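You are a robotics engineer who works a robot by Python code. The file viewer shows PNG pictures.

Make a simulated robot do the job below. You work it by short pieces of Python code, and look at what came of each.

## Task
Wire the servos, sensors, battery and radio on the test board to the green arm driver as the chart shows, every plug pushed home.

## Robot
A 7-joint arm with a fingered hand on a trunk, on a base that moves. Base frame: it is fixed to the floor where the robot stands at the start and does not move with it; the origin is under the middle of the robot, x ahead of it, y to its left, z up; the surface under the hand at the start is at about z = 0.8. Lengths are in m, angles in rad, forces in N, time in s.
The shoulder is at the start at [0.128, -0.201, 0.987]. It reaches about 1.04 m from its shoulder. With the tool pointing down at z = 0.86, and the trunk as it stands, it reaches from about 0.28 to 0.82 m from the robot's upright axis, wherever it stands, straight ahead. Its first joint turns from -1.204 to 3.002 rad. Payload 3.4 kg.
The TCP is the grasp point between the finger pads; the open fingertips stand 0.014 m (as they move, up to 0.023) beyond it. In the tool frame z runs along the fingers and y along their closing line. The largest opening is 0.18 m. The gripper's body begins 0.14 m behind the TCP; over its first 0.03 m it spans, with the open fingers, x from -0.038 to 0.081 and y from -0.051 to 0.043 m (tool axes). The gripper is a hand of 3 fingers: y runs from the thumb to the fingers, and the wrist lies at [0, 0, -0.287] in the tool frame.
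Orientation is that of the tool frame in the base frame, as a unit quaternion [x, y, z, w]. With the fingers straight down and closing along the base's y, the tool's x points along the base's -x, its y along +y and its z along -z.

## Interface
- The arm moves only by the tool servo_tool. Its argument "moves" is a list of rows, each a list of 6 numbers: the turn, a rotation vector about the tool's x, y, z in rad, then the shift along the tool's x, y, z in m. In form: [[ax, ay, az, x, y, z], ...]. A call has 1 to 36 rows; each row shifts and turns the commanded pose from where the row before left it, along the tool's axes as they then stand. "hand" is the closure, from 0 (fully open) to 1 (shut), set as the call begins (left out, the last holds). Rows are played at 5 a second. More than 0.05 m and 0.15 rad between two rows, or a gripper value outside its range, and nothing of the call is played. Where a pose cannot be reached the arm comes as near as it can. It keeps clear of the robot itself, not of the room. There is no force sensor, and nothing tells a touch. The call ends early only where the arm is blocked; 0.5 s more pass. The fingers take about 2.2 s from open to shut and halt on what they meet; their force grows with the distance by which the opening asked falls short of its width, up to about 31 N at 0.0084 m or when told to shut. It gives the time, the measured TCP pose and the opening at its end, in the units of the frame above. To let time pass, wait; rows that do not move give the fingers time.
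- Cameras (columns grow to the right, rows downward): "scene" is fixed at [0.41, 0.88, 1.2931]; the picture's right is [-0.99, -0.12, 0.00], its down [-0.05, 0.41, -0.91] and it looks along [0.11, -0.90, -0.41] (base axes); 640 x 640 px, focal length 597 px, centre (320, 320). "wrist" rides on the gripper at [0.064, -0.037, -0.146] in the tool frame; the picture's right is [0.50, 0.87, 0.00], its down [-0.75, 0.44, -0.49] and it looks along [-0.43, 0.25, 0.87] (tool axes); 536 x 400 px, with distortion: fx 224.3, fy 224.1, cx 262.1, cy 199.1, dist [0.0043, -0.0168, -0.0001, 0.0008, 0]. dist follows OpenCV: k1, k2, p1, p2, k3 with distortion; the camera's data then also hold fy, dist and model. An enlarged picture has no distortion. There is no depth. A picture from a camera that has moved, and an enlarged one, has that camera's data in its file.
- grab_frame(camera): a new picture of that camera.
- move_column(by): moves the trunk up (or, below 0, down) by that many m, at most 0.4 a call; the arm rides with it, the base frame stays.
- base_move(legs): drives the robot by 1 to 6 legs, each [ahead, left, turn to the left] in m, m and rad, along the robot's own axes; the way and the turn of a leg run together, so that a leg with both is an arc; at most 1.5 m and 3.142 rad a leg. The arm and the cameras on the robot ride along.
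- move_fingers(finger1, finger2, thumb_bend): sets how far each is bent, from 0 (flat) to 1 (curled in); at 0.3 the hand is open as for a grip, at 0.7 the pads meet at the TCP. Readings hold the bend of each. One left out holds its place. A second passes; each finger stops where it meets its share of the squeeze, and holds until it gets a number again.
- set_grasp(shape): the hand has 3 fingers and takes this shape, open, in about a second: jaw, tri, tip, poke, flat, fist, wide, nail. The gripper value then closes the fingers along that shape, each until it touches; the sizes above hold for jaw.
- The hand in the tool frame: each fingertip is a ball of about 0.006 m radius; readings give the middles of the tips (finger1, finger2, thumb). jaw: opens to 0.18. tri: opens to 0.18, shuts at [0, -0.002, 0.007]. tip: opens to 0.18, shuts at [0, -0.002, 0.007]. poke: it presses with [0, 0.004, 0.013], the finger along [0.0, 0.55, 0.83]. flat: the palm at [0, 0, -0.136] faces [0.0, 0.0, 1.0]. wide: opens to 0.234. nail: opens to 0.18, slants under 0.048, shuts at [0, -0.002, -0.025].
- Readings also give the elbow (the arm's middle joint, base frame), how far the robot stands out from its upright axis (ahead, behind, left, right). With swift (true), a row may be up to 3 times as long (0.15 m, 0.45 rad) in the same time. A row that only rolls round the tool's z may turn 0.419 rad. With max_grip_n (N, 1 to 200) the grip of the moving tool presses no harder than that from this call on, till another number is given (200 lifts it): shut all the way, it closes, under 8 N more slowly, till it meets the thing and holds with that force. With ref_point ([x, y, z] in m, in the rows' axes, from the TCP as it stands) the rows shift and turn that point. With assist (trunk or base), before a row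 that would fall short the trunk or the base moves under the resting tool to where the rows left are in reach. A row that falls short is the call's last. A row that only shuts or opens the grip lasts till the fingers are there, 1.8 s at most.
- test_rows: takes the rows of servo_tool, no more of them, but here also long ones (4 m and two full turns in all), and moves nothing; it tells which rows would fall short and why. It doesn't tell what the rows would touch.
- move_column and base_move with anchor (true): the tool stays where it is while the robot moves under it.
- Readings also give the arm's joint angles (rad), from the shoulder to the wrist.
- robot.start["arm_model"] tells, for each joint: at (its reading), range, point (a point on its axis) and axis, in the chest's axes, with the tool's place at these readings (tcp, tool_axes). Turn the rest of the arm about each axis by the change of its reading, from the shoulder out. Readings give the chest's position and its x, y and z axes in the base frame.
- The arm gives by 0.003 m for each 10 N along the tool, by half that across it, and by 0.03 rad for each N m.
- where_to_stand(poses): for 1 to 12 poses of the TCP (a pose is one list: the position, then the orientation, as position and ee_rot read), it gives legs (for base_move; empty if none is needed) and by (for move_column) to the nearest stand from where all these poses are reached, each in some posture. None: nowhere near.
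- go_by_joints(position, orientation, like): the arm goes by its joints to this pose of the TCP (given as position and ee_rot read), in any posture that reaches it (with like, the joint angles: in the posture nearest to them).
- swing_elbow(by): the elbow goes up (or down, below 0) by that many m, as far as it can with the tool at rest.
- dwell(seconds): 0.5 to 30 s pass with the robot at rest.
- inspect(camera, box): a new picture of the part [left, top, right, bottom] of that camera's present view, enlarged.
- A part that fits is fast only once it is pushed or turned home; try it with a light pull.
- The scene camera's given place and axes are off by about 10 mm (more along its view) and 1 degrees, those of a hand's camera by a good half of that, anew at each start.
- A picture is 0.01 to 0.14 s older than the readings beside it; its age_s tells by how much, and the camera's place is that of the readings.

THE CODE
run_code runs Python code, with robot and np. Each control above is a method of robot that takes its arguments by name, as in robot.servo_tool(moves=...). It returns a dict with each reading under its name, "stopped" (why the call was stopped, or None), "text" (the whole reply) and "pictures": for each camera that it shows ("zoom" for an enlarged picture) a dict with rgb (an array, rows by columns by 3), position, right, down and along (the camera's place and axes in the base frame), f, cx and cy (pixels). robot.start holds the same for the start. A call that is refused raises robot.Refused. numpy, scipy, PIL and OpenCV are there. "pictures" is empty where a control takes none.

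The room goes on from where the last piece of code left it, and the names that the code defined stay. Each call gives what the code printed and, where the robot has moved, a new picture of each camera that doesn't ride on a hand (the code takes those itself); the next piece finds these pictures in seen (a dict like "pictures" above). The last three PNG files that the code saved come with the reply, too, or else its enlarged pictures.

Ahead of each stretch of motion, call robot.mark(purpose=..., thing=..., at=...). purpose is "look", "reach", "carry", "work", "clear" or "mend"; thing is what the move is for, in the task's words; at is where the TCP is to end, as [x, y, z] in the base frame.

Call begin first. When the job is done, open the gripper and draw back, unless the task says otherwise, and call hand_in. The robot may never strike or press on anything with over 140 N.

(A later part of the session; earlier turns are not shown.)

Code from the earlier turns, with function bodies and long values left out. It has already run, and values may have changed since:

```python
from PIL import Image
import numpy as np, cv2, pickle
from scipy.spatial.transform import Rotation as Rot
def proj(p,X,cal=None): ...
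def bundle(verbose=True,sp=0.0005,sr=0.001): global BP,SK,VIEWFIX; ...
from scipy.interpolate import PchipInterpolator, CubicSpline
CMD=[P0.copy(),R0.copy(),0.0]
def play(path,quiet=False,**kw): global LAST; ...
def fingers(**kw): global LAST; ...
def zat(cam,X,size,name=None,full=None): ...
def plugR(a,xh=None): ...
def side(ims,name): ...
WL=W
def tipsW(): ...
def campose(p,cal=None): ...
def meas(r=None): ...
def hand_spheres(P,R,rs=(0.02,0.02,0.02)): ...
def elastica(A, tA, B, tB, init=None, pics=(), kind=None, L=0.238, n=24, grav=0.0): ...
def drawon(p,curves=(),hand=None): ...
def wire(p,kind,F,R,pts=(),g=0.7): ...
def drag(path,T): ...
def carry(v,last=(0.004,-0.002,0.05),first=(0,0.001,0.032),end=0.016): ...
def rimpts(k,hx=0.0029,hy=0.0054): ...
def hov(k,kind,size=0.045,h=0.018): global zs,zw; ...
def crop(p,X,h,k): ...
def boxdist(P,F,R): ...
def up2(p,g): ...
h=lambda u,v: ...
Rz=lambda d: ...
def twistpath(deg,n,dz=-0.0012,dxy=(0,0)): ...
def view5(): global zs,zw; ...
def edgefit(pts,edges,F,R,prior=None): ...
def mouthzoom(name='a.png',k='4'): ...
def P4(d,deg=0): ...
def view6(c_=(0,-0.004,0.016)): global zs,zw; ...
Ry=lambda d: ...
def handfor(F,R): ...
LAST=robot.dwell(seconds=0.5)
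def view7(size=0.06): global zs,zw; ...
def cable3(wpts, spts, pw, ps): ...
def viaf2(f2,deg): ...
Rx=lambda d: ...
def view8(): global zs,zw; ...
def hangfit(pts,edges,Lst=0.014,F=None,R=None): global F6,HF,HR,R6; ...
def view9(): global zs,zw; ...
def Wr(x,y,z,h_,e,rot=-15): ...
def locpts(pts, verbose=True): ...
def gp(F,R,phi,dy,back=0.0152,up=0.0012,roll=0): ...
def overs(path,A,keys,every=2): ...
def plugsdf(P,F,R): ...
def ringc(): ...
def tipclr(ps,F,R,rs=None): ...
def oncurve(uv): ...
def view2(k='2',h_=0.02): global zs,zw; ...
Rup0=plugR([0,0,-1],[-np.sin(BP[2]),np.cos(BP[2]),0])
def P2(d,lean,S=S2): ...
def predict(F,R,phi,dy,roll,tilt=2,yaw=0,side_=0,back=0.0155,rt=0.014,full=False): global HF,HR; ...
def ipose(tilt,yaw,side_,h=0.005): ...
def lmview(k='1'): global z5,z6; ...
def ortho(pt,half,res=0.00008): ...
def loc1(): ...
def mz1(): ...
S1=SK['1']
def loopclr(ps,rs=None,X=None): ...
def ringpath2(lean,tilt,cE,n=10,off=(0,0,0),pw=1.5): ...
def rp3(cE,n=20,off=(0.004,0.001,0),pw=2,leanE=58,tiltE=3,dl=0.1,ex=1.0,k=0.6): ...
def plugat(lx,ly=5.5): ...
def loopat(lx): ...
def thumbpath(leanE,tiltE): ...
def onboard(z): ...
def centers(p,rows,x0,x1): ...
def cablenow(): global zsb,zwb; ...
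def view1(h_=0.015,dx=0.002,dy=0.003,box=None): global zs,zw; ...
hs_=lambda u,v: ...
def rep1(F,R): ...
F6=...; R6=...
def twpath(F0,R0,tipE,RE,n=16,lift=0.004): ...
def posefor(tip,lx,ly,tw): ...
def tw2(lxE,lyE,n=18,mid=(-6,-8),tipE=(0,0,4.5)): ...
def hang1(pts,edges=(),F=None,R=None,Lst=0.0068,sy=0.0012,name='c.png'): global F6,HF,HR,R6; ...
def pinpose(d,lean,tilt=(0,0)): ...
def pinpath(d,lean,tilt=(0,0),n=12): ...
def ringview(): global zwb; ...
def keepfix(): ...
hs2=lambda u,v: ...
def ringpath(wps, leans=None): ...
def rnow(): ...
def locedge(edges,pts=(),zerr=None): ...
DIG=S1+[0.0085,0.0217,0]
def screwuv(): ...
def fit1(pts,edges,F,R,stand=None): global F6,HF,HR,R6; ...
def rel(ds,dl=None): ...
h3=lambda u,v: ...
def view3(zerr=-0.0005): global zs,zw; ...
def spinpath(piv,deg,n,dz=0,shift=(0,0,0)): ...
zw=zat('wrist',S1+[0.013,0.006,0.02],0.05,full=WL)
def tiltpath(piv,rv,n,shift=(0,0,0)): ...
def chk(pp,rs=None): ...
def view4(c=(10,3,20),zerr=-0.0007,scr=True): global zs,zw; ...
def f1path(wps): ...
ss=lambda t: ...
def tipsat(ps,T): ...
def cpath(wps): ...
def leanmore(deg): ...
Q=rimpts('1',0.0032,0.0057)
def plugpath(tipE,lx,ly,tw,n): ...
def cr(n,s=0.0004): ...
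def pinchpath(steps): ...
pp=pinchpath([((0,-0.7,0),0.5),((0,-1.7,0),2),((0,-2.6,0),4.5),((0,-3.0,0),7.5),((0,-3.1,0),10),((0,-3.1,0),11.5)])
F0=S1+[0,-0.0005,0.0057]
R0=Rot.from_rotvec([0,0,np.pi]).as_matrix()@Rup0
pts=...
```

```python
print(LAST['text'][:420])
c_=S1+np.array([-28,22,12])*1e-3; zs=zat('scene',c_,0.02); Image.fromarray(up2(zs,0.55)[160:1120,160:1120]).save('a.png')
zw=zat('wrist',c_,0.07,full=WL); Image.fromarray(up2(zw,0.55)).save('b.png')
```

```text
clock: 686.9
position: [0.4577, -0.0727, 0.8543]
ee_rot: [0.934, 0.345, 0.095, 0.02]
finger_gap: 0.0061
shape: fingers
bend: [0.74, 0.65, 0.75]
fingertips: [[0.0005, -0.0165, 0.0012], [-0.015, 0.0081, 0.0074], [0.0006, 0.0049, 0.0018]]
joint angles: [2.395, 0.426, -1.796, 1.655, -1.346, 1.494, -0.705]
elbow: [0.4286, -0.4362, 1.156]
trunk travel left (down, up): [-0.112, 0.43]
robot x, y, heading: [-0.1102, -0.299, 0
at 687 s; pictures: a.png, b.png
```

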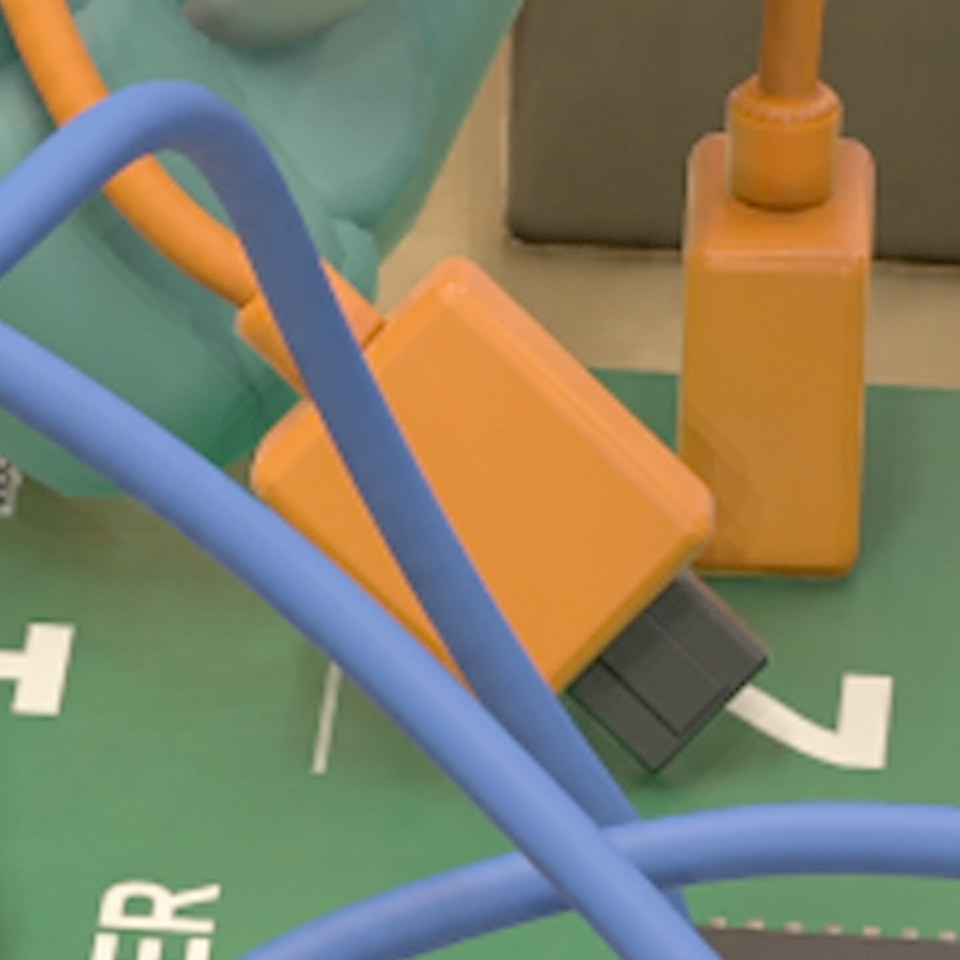

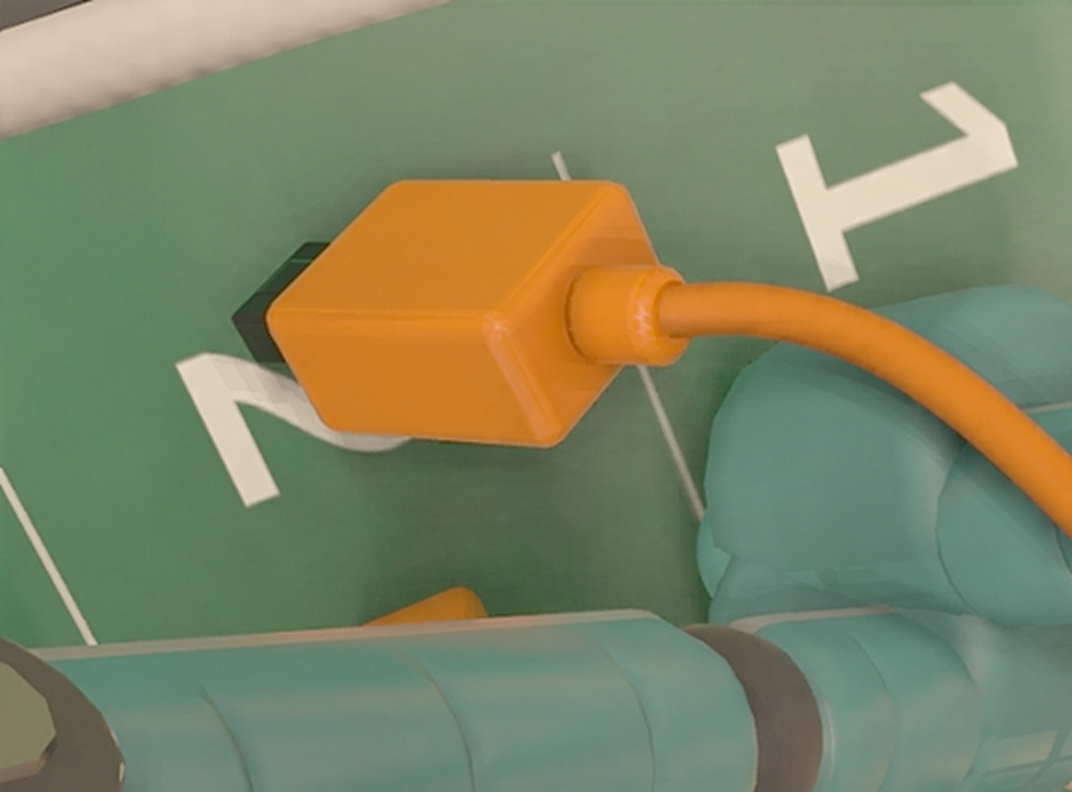

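```python
print(np.round(proj(zw,DIG)*2))
F0=S1+np.array([-33,25,9])*1e-3; R0=Rot.from_rotvec(np.radians([10,45,0])).as_matrix()@Rot.from_rotvec([0,0,np.radians(85)]).as_matrix()@Rup0
pts=[('w',cr('rt1'),h(618,186)),('w',cr('ft1'),h(397,184)),('w',cr('ft2'),h(271,318)),('w',cr('rt2'),h(492,322)),('w',cr('rb2'),h(550,442)),('w',cr('fb2'),h(330,427)),('w',[0,0,-0.026],h(668,312)),('w','nt2',h(233,320)),('w','nt1',h(306,242)),
     ('s',cr('rt1'),h3(255,485)),('s',cr('rt2'),h3(452,285)),('s',cr('ft2'),h3(706,530)),('s','nt1',h3(654,772)),('s','nt2',h3(768,660))]
fit1(pts,[],F0,R0,stand=0)
print(np.round((tipsW()-S1)*1e3,1).tolist(), np.round(R6,2))
```

```text
[1013.  168.]
res [ 0.1  0.   0.5  0.5  0.3  0.4  0.1  0.4 -0.2 -1.   0.1 -0.6  0.  -0.4 -0.5 -0.  -0.3  0.1  0.  -0.8 -0.1 -0.3 -0.4 -0.3  0.2  0.4  0.3  0.4 -0.1]
front [-36.3  31.5   8.4] tongue [-41.8  32.7   3.4] top leans [47.4 -8.7] twist 108.3 boot [-17.2  27.6  25.5]
  corners [[-38.7, 31.7, -0.2], [-38.8, 35.5, 0.8], [-44.8, 29.8, 6.1], [-44.9, 33.7, 7.1]]
tips in plug [[-2.8, -21.3, -23.9], [-4.8, -50.7, -28.3], [-7.7, -37.0, -37.7]] ringc in plug [ -1.5 -36.3 -24.1]
[[-16.2, 7.9, 16.7], [-10.8, -20.8, 10.7], [-2.3, -8.3, 18.4]] [[-0.68 -0.03 -0.74]
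 [-0.21  0.97  0.15]
 [ 0.71  0.25 -0.66]]
at 687 s; pictures: a.png
```

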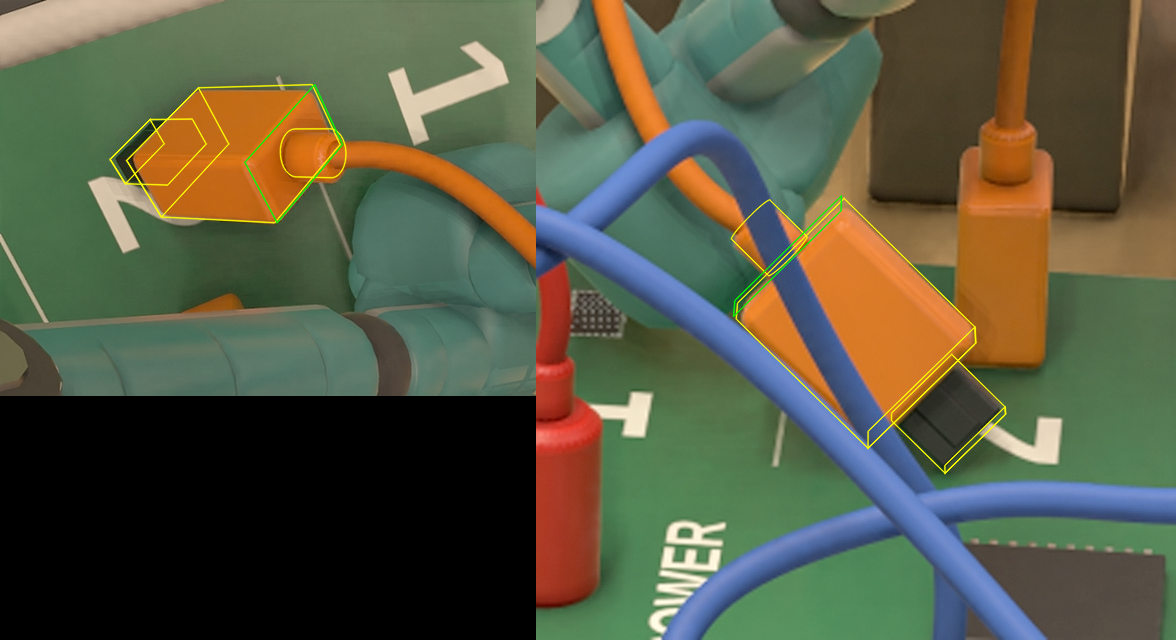

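```python
zsL=zat('scene',S1+[-0.005,-0.02,0.065],0.13); zwL=zat('wrist',S1+[0.0,-0.02,0.06],0.16,full=WL)
A_=SK['sSH']+[0,0,0.026]; B_=F6-0.026*R6[:,2]
X4=elastica(B_,-R6[:,2],A_,np.array([0,0,1.]),init=[S1+np.array(p)*1e-3 for p in [(-3,20,48),(5,3,70),(18,-25,92),(18,-58,95),(-15,-88,70)]],pics=[zsL,zwL],kind='orange')
print(np.round((X4-S1)*1e3).tolist())
a=drawon(zsL,[X4]); b=drawon(zwL,[X4]); Image.fromarray(cv2.resize(a,None,fx=1.6,fy=1.6)).save('a.png'); Image.fromarray(cv2.resize(b,None,fx=2,fy=2)).save('b.png')
```

```text
[[-17.0, 28.0, 26.0], [-11.0, 27.0, 33.0], [-6.0, 26.0, 42.0], [-3.0, 25.0, 51.0], [-2.0, 23.0, 61.0], [-1.0, 21.0, 70.0], [2.0, 18.0, 80.0], [4.0, 13.0, 88.0], [5.0, 6.0, 95.0], [5.0, -3.0, 100.0], [3.0, -12.0, 102.0], [1.0, -22.0, 103.0], [1.0, -32.0, 102.0], [2.0, -42.0, 99.0], [2.0, -51.0, 96.0], [1.0, -60.0, 92.0], [-1.0, -69.0, 88.0], [-4.0, -77.0, 83.0], [-9.0, -84.0, 78.0], [-15.0, -89.0, 73.0], [-22.0, -93.0, 67.0], [-29.0, -96.0, 60.0], [-35.0, -97.0, 52.0], [-40.0, -96.0, 44.0], [-42.0, -95.0, 34.0]]
at 687 s; pictures: a.png, b.png
```

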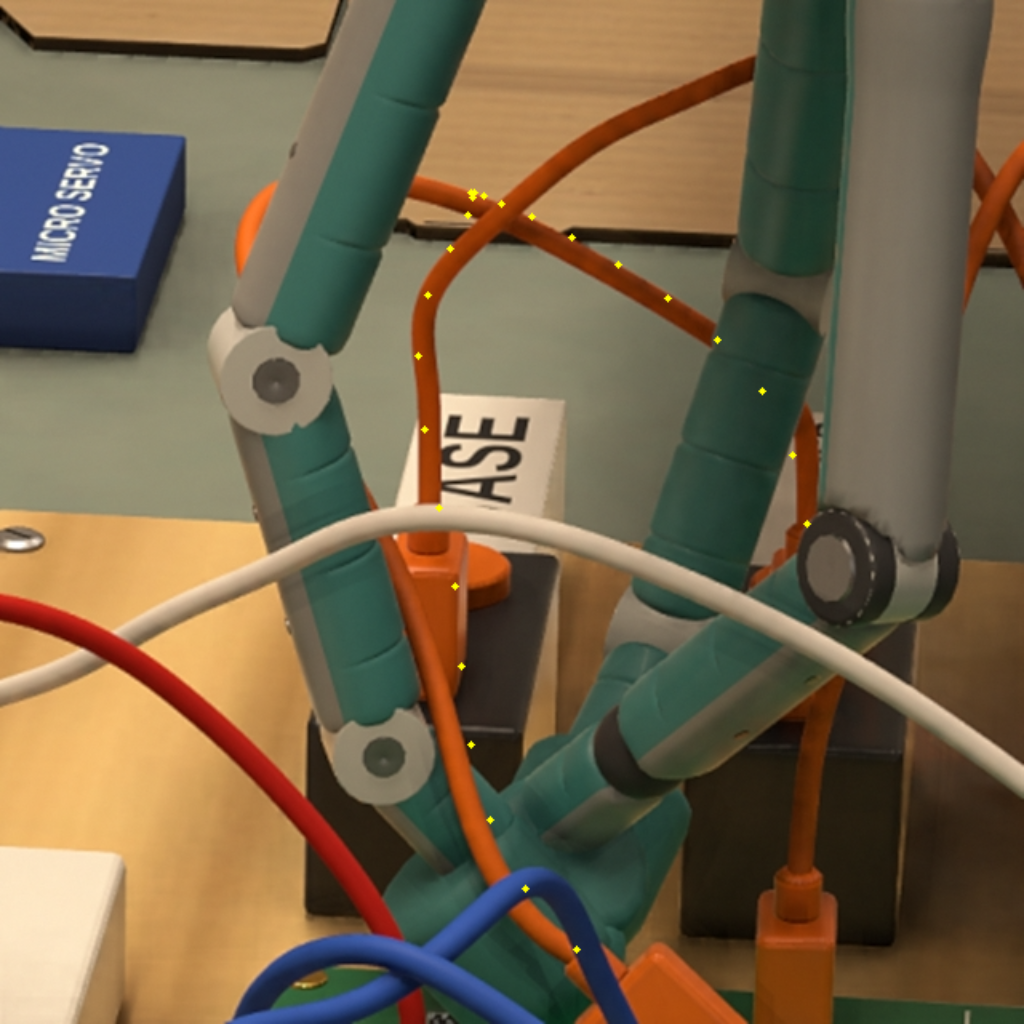

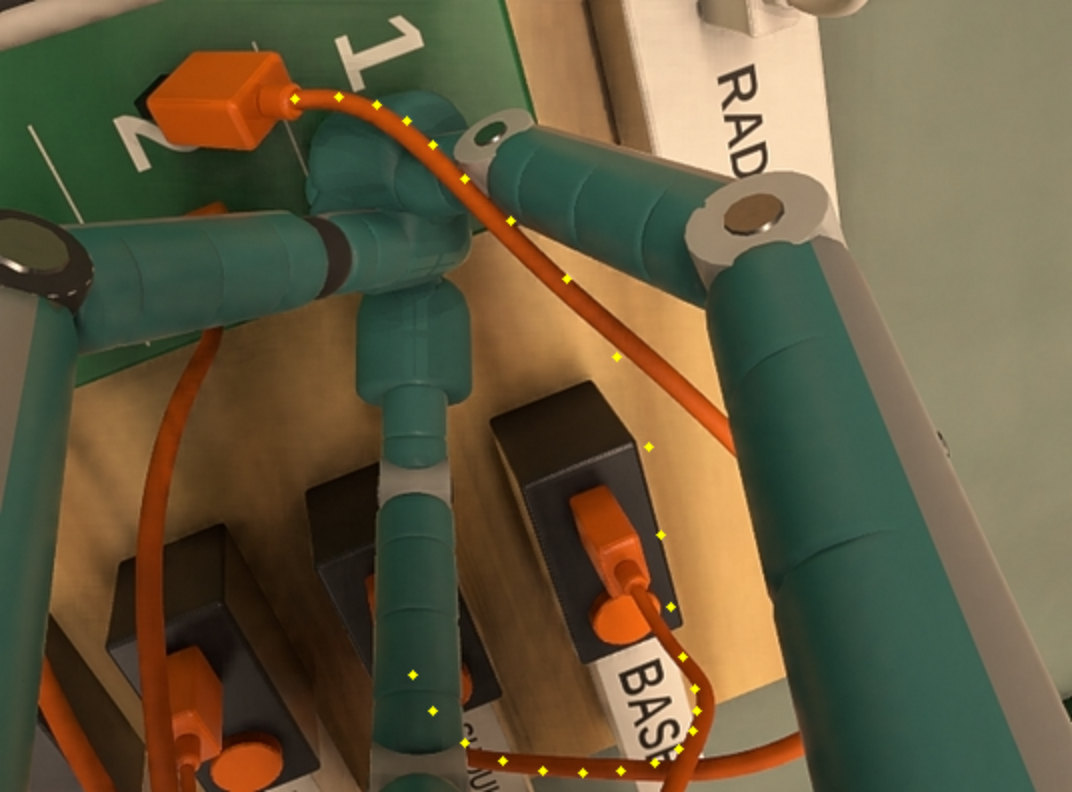

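```python
def rayd(p,uv):
    o,R=campose(p); d=R@np.array([(uv[0]-p['cx'])/p['f'],(uv[1]-p['cy'])/p['f'],1]); return o,d/np.linalg.norm(d)
def tri2(ps,S_,pw,W_):
    W_=np.array(W_,float); t=np.r_[0,np.cumsum(np.linalg.norm(np.diff(W_,axis=0),axis=1))]; Wd=CubicSpline(t,W_)(np.linspace(0,t[-1],400)); out=[]
    for uv in S_:
        o1,d1=rayd(ps,uv); best=None
        for w in Wd:
            o2,d2=rayd(pw,w); n=np.cross(d1,d2); e=abs((o2-o1)@n)/np.linalg.norm(n)
            if best is None or e<best[0]:
                s=np.linalg.lstsq(np.c_[d1,-d2],o2-o1,rcond=None)[0]; best=(e,o1+s[0]*d1)
        out.append(best[1]); print(np.round((best[1]-S1)*1e3),round(best[0]*1e3,1),end='; ')
    return np.array(out)
X4=tri2(zsL,np.array([(577,950),(520,905),(490,865),(460,790),(440,700),(410,600),(375,500)])/1.6,zwL,np.array([(295,100),(340,97),(380,108),(430,145),(465,180),(510,228),(570,290),(650,365),(730,440)])/2)
print(); X5=tri2(zsL,np.array([(243,245),(270,190),(420,188),(500,215),(620,280),(715,335)])/1.6,zwL,np.array([(730,440),(850,570),(880,680),(800,745),(700,768),(580,768),(470,755)])/2)
```

```text
[-17.  27.  25.] 0.0; [-10.  26.  30.] 0.1; [-6. 24. 35.] 0.0; [-2. 20. 43.] 0.0; [ 1. 14. 53.] 0.0; [ 6.  4. 61.] 0.0; [11. -7. 70.] 0.0; 
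[ 32. -56.  86.] 0.1; [ 31. -84.  83.] 0.0; [ 11. -86.  84.] 0.0; [  1. -87.  80.] 0.1; [-16. -92.  69.] 0.1; [-29. -92.  62.] 0.1;
at 687 s; pictures: none, as the robot has not moved
```

```python
def tp(us,uw):
    o1,d1=rayd(zsL,np.array(us)/1.6); o2,d2=rayd(zwL,np.array(uw)/2); s=np.linalg.lstsq(np.c_[d1,-d2],o2-o1,rcond=None)[0]; return (o1+s[0]*d1+o2+s[1]*d2)/2,np.linalg.norm(o1+s[0]*d1-o2-s[1]*d2)
J1,e1=tp((385,757),(491,135)); J2,e2=tp((276,379),(754,214)); print(np.round((J1-S1)*1e3,1),e1,np.round((J2-S1)*1e3,1),e2)
P,Rt=meas(); T=tipsW(); nrm=np.cross(J2-J1,T[0]-J1); nrm/=np.linalg.norm(nrm); print(nrm)
K_=np.r_[X4,[S1+np.array([22,-30,80])*1e-3],X5[[0,2,3,4,5]],[A_]]; t=np.r_[0,np.cumsum(np.linalg.norm(np.diff(K_,axis=0),axis=1))]; XL=CubicSpline(t,K_)(np.linspace(0,t[-1],120)); print(t[-1])
side_=np.array([-np.sin(np.radians(-8)),np.cos(np.radians(-8)),0])
for w in (0.007,0.009):
    a,b=J1-w*side_,J2-w*side_; S_=np.linspace(a,b,30); print(w,np.linalg.norm(S_[:,None]-XL[None],axis=2).min()*1e3, np.linalg.norm(np.linspace(T[0],a,30)[:,None]-XL[None],axis=2).min()*1e3)
z=zat('wrist',S1+np.array([3,10,50])*1e-3,0.045,full=WL); Image.fromarray(up2(z,0.6)).save('b.png')
z=zat('scene',S1+np.array([3,10,50])*1e-3,0.03); Image.fromarray(up2(z,0.6)[160:1120,160:1120]).save('a.png')
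```

```text
[ 8.  16.  45.3] 0.0004586518310293752 [22.3 15.5 94.8] 0.000479964561489559
[ 0.46   -0.8765 -0.1415]
0.2360335914516689
0.007 6.67302632032403 10.690576363151566
0.009 5.925713982620733 11.68199959723906
at 687 s; pictures: b.png, a.png
```

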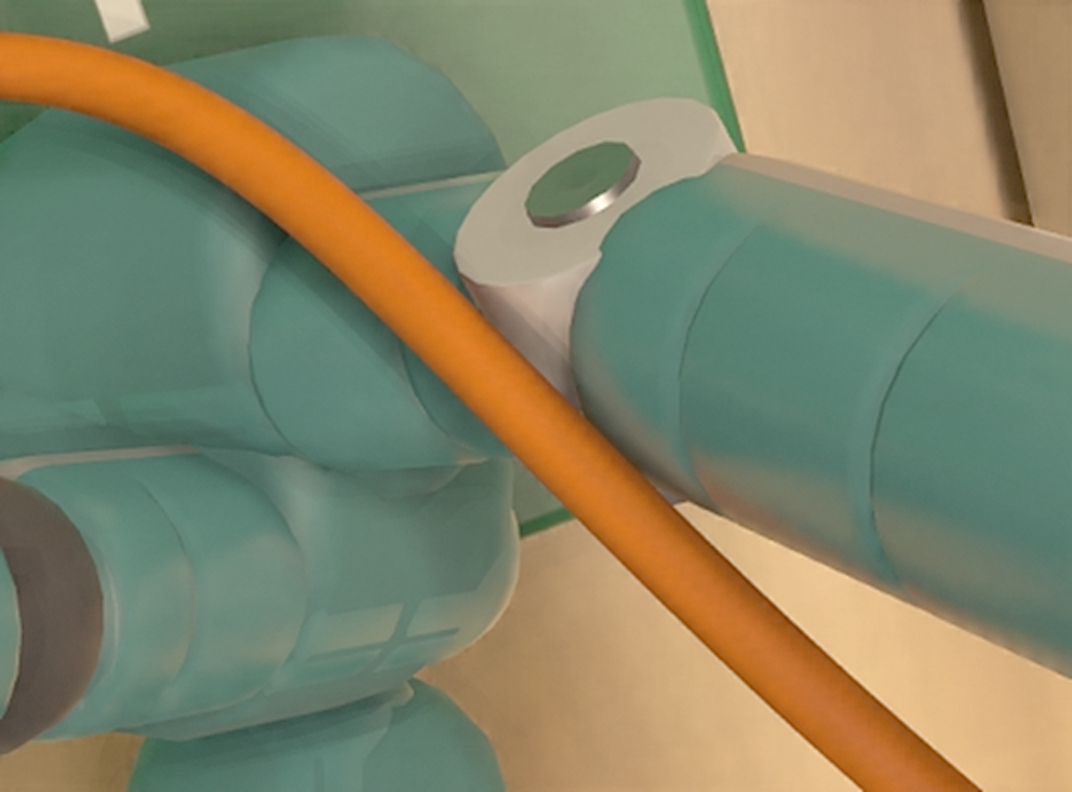

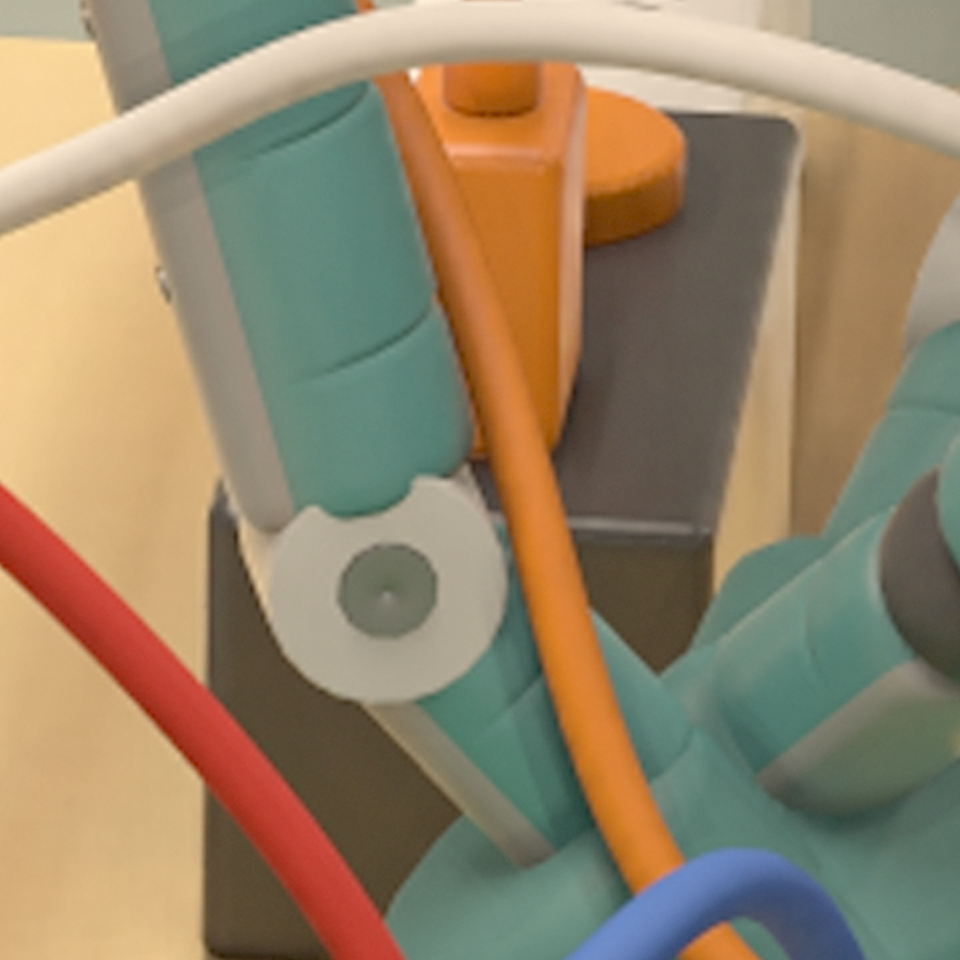

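```python
def evalp(pp,r=0.017,X=None):
    P,Rt=meas(); off=CMD[0]-P; X=XL if X is None else X
    for ps in pp:
        C,Rad,Lb=hand_spheres(ps[0]-off,ps[1],(r,r,r) if np.isscalar(r) else r); d=np.linalg.norm(C[:,None]-X[None],axis=2); q=(C-F6)@R6
        dd=np.abs(q-[0,0,-0.01])-[0.008,0.0045,0.01]; box=np.linalg.norm(np.maximum(dd,0),axis=1)+np.minimum(dd.max(1),0)-0.0062
        i,j=np.unravel_index(d[:18].argmin(),d[:18].shape); v=C[i]-X[j]
        print('lead',[round(d[18*k:18*k+18].min()*1e3,1) for k in range(3)],'f1 seg',i,np.round(v*1e3),'plug',[round(box[18*k:18*k+18].min()*1e3,1) for k in range(3)],'tips',np.round((C[[0,18,36]]-S1)*1e3).tolist())
P,Rt=meas(); print('centre',np.round((P+Rt@[0,0,0.007]-S1)*1e3,1),np.degrees(CMD[2])-90,np.round(-np.degrees(np.arcsin(Rt[:2,2])),1))
W=[((-11,-6,27),124,-9,-1),((-19,-4,39),119,-5,-1),((-24,2,42),111,-1,-1),((-28,9,42),103,3,-2),((-30,16,41),95,8,-3),((-31,22,39),87,12,-4),((-32,25,35),79,16,-5),((-31.5,26.5,29),72,20,-6),((-31,27.5,23),67,22,-6),((-30.5,28.5,20),65,22,-6)]
pp=cpath(W); evalp(pp); chk(pp,(0.017,)*3)
```

```text
centre [-4.9 -4.9 12.7] 130.641440383564 [-11.   -1.4]
lead [np.float64(14.9), np.float64(44.3), np.float64(17.8)] f1 seg 7 [14.  6. -1.] plug [np.float64(34.1), np.float64(38.4), np.float64(5.8)] tips [[6.0, -5.0, 30.0], [-18.0, -21.0, 26.0], [-20.0, 8.0, 26.0]]
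lead [np.float64(5.5), np.float64(46.0), np.float64(23.3)] f1 seg 5 [ 4.  1. -3.] plug [np.float64(33.0), np.float64(36.5), np.float64(10.8)] tips [[-2.0, -4.0, 40.0], [-28.0, -19.0, 38.0], [-27.0, 11.0, 39.0]]
lead [np.float64(2.2), np.float64(45.1), np.float64(23.2)] f1 seg 5 [ 2.  1. -1.] plug [np.float64(28.2), np.float64(31.7), np.float64(10.8)] tips [[-7.0, -1.0, 42.0], [-35.0, -11.0, 42.0], [-30.0, 18.0, 42.0]]
lead [np.float64(1.9), np.float64(41.4), np.float64(22.8)] f1 seg 5 [-0. -0. -2.] plug [np.float64(21.9), np.float64(26.6), np.float64(9.9)] tips [[-12.0, 4.0, 41.0], [-40.0, -3.0, 42.0], [-32.0, 26.0, 43.0]]
lead [np.float64(2.7), np.float64(38.0), np.float64(22.7)] f1 seg 6 [ 2. -1. -2.] plug [np.float64(15.8), np.float64(22.4), np.float64(8.3)] tips [[-15.0, 9.0, 38.0], [-44.0, 6.0, 42.0], [-31.0, 33.0, 42.0]]
lead [np.float64(3.2), np.float64(35.5), np.float64(22.7)] f1 seg 7 [ 3. -1. -1.] plug [np.float64(10.3), np.float64(19.6), np.float64(8.1)] tips [[-17.0, 13.0, 35.0], [-46.0, 14.0, 42.0], [-30.0, 39.0, 40.0]]
lead [np.float64(4.5), np.float64(34.2), np.float64(21.1)] f1 seg 9 [ 4.  1. -1.] plug [np.float64(5.6), np.float64(17.5), np.float64(6.6)] tips [[-20.0, 14.0, 31.0], [-48.0, 19.0, 39.0], [-29.0, 42.0, 36.0]]
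lead [np.float64(7.9), np.float64(31.6), np.float64(18.3)] f1 seg 11 [ 7.  2. -3.] plug [np.float64(3.5), np.float64(13.3), np.float64(5.0)] tips [[-21.0, 14.0, 24.0], [-47.0, 23.0, 34.0], [-26.0, 43.0, 29.0]]
lead [np.float64(9.4), np.float64(29.8), np.float64(17.9)] f1 seg 12 [ 8.  3. -5.] plug [np.float64(4.0), np.float64(8.8), np.float64(3.8)] tips [[-22.0, 14.0, 18.0], [-47.0, 25.0, 29.0], [-25.0, 43.0, 22.0]]
lead [np.float64(10.2), np.float64(29.0), np.float64(19.0)] f1 seg 12 [ 7.  1. -7.] plug [np.float64(4.2), np.float64(6.1), np.float64(3.7)] tips [[-22.0, 15.0, 15.0], [-46.0, 27.0, 26.0], [-24.0, 44.0, 19.0]]
0.166 every row is in reach {'plug 2': (10.6, 'f2.0', 0), 'lead white': (-5.2, 'f2.1', 3), 'lead o3': (-6.4, 'f1.1', 2), 'lead o4': (-5.7, 'f1.1', 4), 'lead o1': (-7.9, 'f1.1', 4), 'lead red': (-5.4, 'f2.1', 9), 'driver': (8.5, 'f0.0', 9), 'plug POWER': (9.7, 'f2.0', 9)}
Traceback (most recent call last):
  File "code617", line 10, in <module>
    pp=cpath(W); evalp(pp); chk(pp,(0.017,)*3)
                            ~~~^^^^^^^^^^^^^^^
  File "code571", line 10, in chk
    print(round(m,3),t,clr(pp,rs=rs or rsnow())); assert m<0.149 and t.startswith('every row')
                                                         ^^^^^^^^^^^^^^^^^^^^^^^^^^^^^^^^^^^^^
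AssertionError
at 687 s; pictures: scene
```

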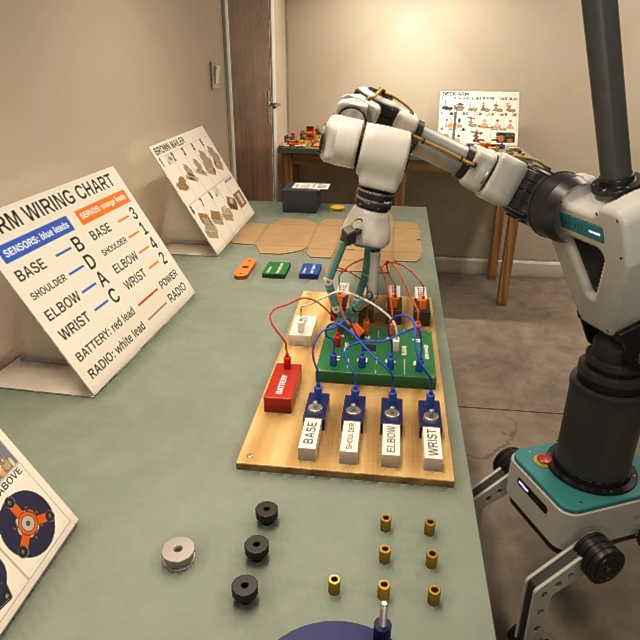

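```python
W=[((-9,-6.5,26),127,-10,-1),((-15,-5,35),122,-7,-1),((-19,-1,38.5),115,-3,-1),((-22.5,4,39),108,0,-1.5),((-25,10,39),101,3.5,-2),((-27,15,39),94,7,-3),((-28.5,19.5,38),87,10.5,-3.5),((-29.5,22.5,36.5),80.5,14,-4.5),((-30,24.5,34.5),75,17,-5),((-30,25,33.5),72,18.5,-5.5)]
pp=cpath(W); evalp(pp); chk(pp,(0.017,)*3)
robot.mark(purpose='mend',thing='orange plug for socket 1',at=pp[-1][0].tolist())
play(pp,hand=0.885,max_grip_n=12); view4((-26,28,18),scr=False)
```

```text
lead [np.float64(16.6), np.float64(41.9), np.float64(18.2)] f1 seg 7 [15.  6. -0.] plug [np.float64(34.7), np.float64(39.8), np.float64(5.8)] tips [[8.0, -4.0, 29.0], [-16.0, -22.0, 25.0], [-19.0, 7.0, 24.0]]
lead [np.float64(9.4), np.float64(45.8), np.float64(21.0)] f1 seg 5 [ 8.  1. -5.] plug [np.float64(34.2), np.float64(37.1), np.float64(9.4)] tips [[2.0, -4.0, 37.0], [-23.0, -20.0, 34.0], [-24.0, 9.0, 34.0]]
lead [np.float64(7.0), np.float64(44.1), np.float64(20.4)] f1 seg 5 [ 6.  0. -4.] plug [np.float64(31.3), np.float64(33.0), np.float64(8.5)] tips [[-2.0, -2.0, 39.0], [-29.0, -15.0, 38.0], [-26.0, 14.0, 38.0]]
lead [np.float64(5.6), np.float64(41.7), np.float64(19.0)] f1 seg 5 [ 4. -1. -4.] plug [np.float64(26.8), np.float64(28.1), np.float64(7.3)] tips [[-6.0, 0.0, 39.0], [-34.0, -9.0, 39.0], [-28.0, 20.0, 39.0]]
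lead [np.float64(5.4), np.float64(37.8), np.float64(18.2)] f1 seg 5 [ 3. -2. -4.] plug [np.float64(21.7), np.float64(23.0), np.float64(6.0)] tips [[-9.0, 5.0, 38.0], [-38.0, -1.0, 39.0], [-28.0, 27.0, 40.0]]
lead [np.float64(5.2), np.float64(35.5), np.float64(18.9)] f1 seg 7 [ 5.  2. -1.] plug [np.float64(17.4), np.float64(20.1), np.float64(5.5)] tips [[-12.0, 8.0, 37.0], [-41.0, 5.0, 40.0], [-28.0, 32.0, 40.0]]
lead [np.float64(4.5), np.float64(34.0), np.float64(19.4)] f1 seg 7 [ 3.  0. -3.] plug [np.float64(13.2), np.float64(18.1), np.float64(5.5)] tips [[-15.0, 10.0, 35.0], [-43.0, 12.0, 40.0], [-28.0, 36.0, 39.0]]
lead [np.float64(4.6), np.float64(33.2), np.float64(19.3)] f1 seg 8 [ 4. -1. -3.] plug [np.float64(9.7), np.float64(17.1), np.float64(5.7)] tips [[-17.0, 12.0, 32.0], [-45.0, 16.0, 40.0], [-27.0, 39.0, 37.0]]
lead [np.float64(4.9), np.float64(32.5), np.float64(18.6)] f1 seg 9 [ 4. -0. -3.] plug [np.float64(7.1), np.float64(16.2), np.float64(5.5)] tips [[-19.0, 13.0, 30.0], [-46.0, 20.0, 39.0], [-26.0, 41.0, 35.0]]
lead [np.float64(5.0), np.float64(32.0), np.float64(17.8)] f1 seg 10 [ 4.  2. -2.] plug [np.float64(6.4), np.float64(15.6), np.float64(5.2)] tips [[-19.0, 13.0, 29.0], [-46.0, 21.0, 38.0], [-25.0, 41.0, 33.0]]
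0.141 every row is in reach {'plug 2': (10.5, 'f2.0', 0), 'lead white': (-5.5, 'f2.1', 3), 'lead o1': (-6.1, 'f1.1', 5), 'lead o3': (-8.4, 'f1.1', 4), 'lead o4': (-6.5, 'f1.0', 5), 'lead red': (7.0, 'f2.1', 9)}
t 689.6 stop None p [ 0.4362 -0.0425  0.8738] err mm [ 0.9  0.9 -0.5] (read [ 1.8  0.9 -0.4] ) mrad [-4.3 -2.7  1.6] q [ 2.31  0.4  -1.81  1.31 -0.89  1.58  0.01]
   bend [0.65, 0.65, 0.66] tips [[14.7, 8.7, 6.4], [-16.4, 7.3, 8.1], [0.0, -16.7, 6.5]]
tips [[-19.3, 12.0, 28.6], [-47.3, 22.6, 37.1], [-24.7, 40.5, 33.0]]
at 690 s; pictures: scene, a.png, b.png, c.png
```

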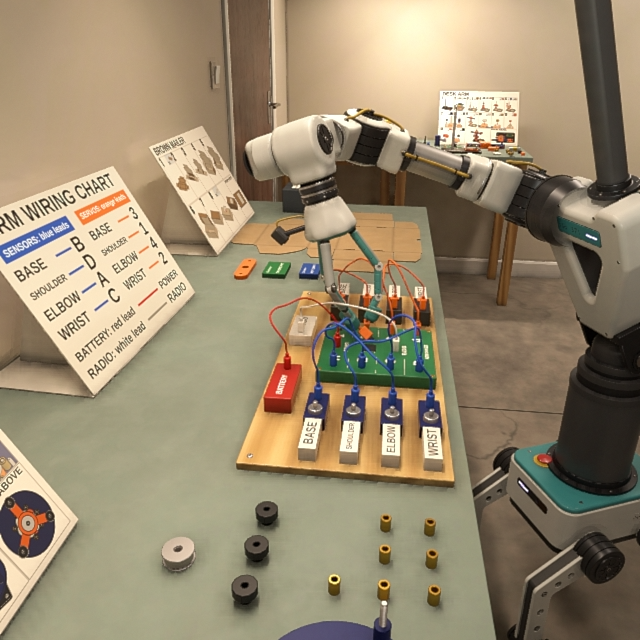

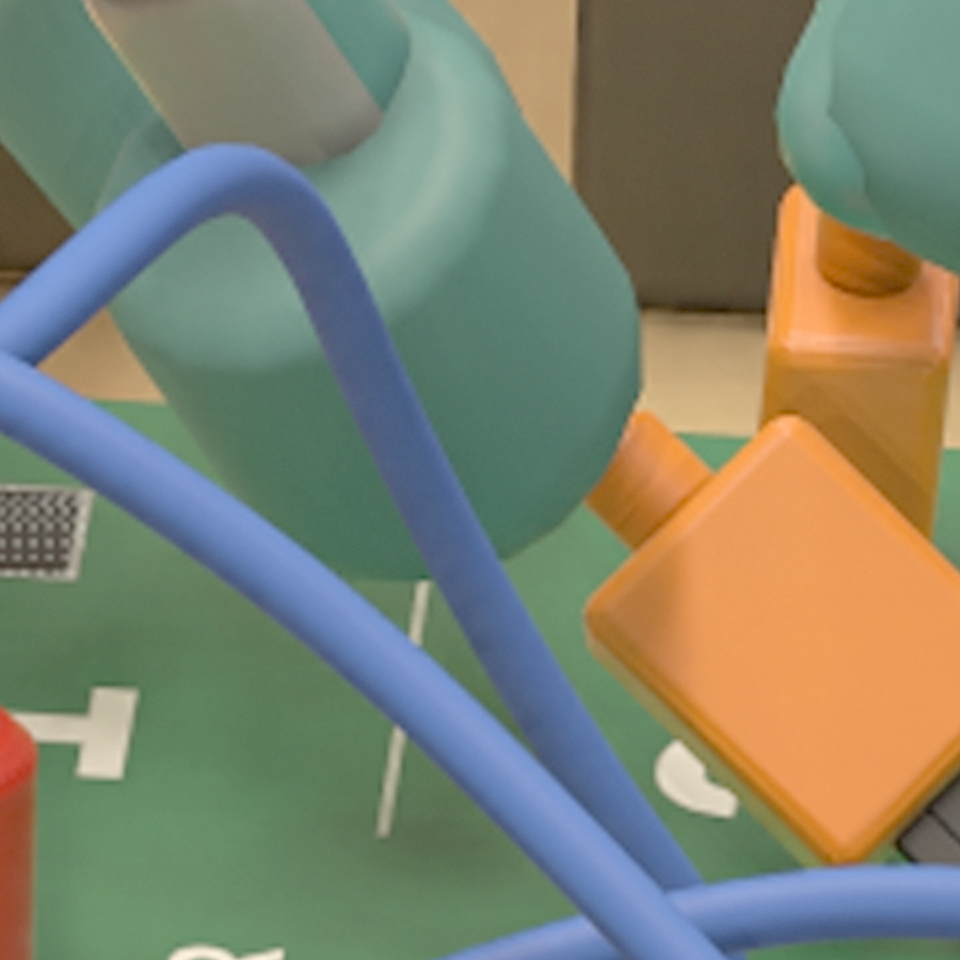

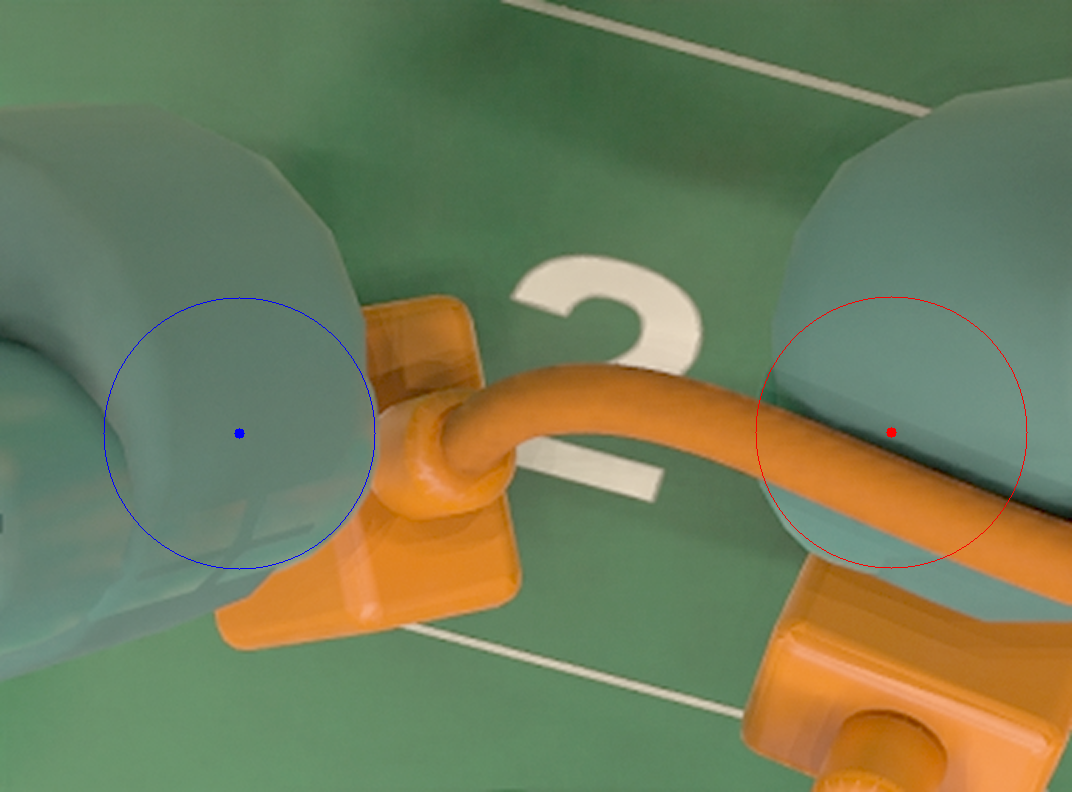

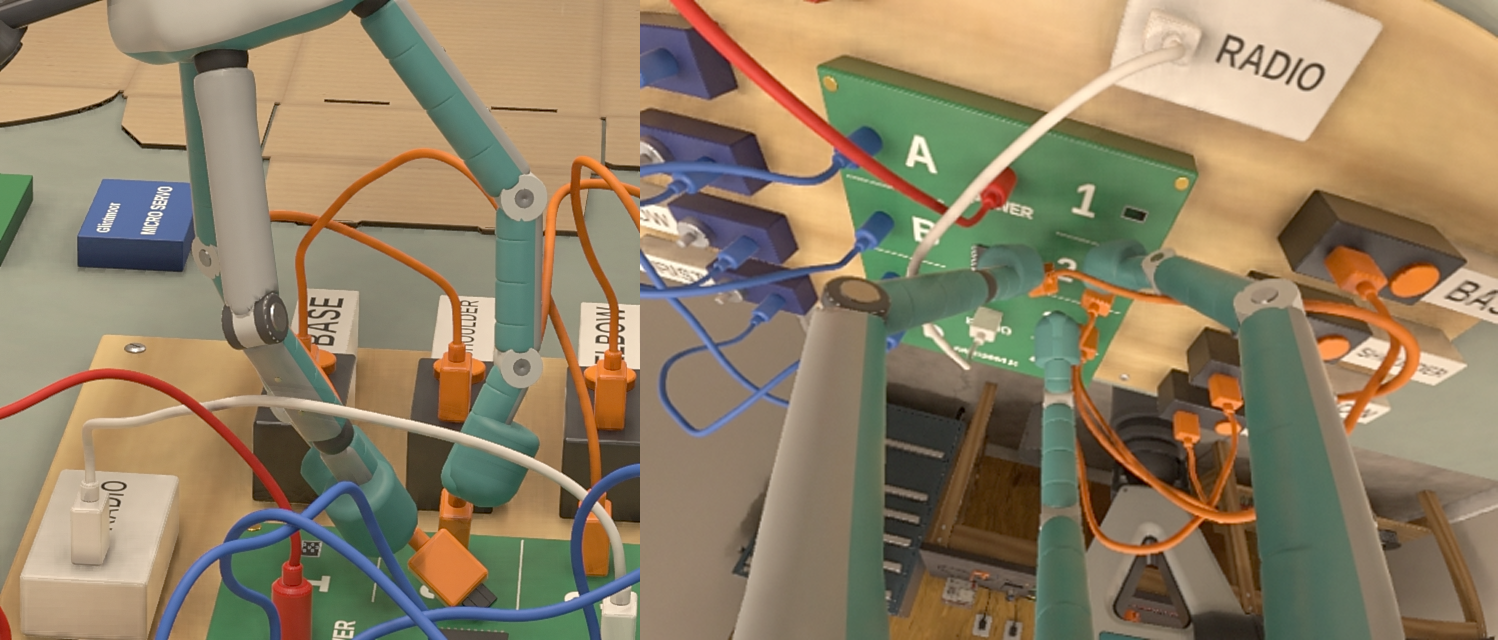

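```python
c_=S1+np.array([-45,37,13])*1e-3; zs=zat('scene',c_,0.02); Image.fromarray(up2(zs,0.55)[160:1120,160:1120]).save('a.png')
print(np.round(proj(zw,S1+np.array([-44,1,26])*1e-3)*2))
```

```text
[981. 817.]
at 690 s; pictures: a.png
```

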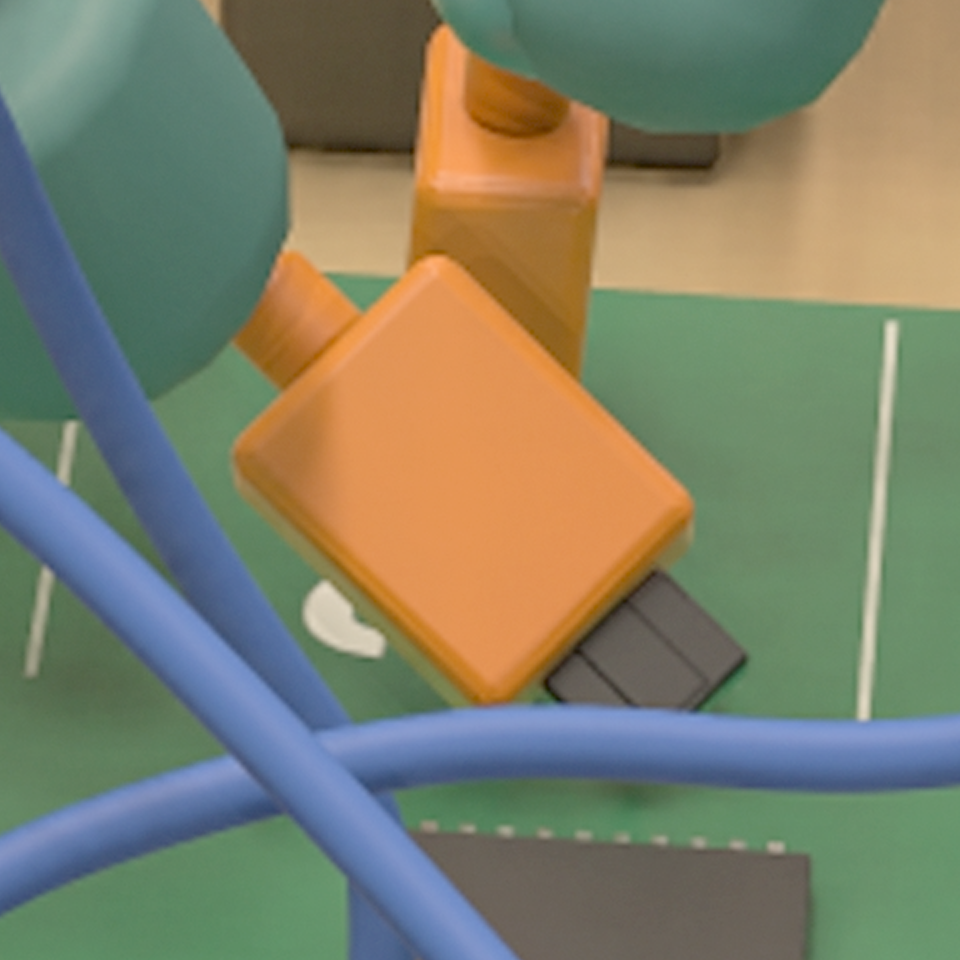

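```python
print(np.round((SK['2']-S1)*1e3,1))
pts=[('w',cr('rb1'),h(463,298)),('w',cr('rb2'),h(517,598)),('w',cr('rt2'),h(370,612)),('w',cr('ft2'),h(230,644)),('w',[0,0,-0.026],h(465,452)),
     ('s',cr('rt1'),h3(238,452)),('s',cr('rt2'),h3(437,260)),('s',cr('ft2'),h3(688,508)),('s',cr('ft1'),h3(490,700)),('s','nt2',h3(746,657))]
F0=S1+np.array([-51,40,8])*1e-3; R0=Rot.from_rotvec(np.radians([25,42,0])).as_matrix()@Rot.from_rotvec([0,0,np.radians(100)]).as_matrix()@Rup0
fit1(pts,[],F0,R0,stand=0); print(np.round(R6,2))
Rh=plugR([0,0,-1],[-np.sin(BP[2]),np.cos(BP[2]),0]); zw2=zat('wrist',SK['2']+[0,0,0.012],0.05,full=WL); zs2=zat('scene',SK['2']+[0,0,0.012],0.02)
side([wire(zw2,'orange',SK['2'],Rh,()),wire(zs2,'orange',SK['2'],Rh,())],'b.png')
```

```text
[-44.   1.   0.]
res [-0.3  0.7 -0.7 -0.2  0.1  0.2  0.1 -0.3  0.5 -0.3 -0.  -0.  -0.2 -0.2 -0.2 -0.3 -0.1 -0.1  0.8  0.2 -0. ]
front [-51.1  40.7   7.8] tongue [-56.6  43.7   3.7] top leans [ 47.7 -23.7] twist 121.4 boot [-31.9  30.2  21.8]
  corners [[-53.7, 43.8, -0.2], [-53.5, 47.1, 2.0], [-59.8, 40.3, 5.4], [-59.6, 43.6, 7.7]]
tips in plug [[2.9, -10.8, -46.3], [23.0, 1.5, -25.9], [-1.7, 15.1, -33.2]] ringc in plug [  8.5   1.3 -35.3]
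[[-0.67  0.04 -0.74]
 [-0.39  0.83  0.4 ]
 [ 0.63  0.56 -0.54]]
at 690 s; pictures: a.png, b.png
```

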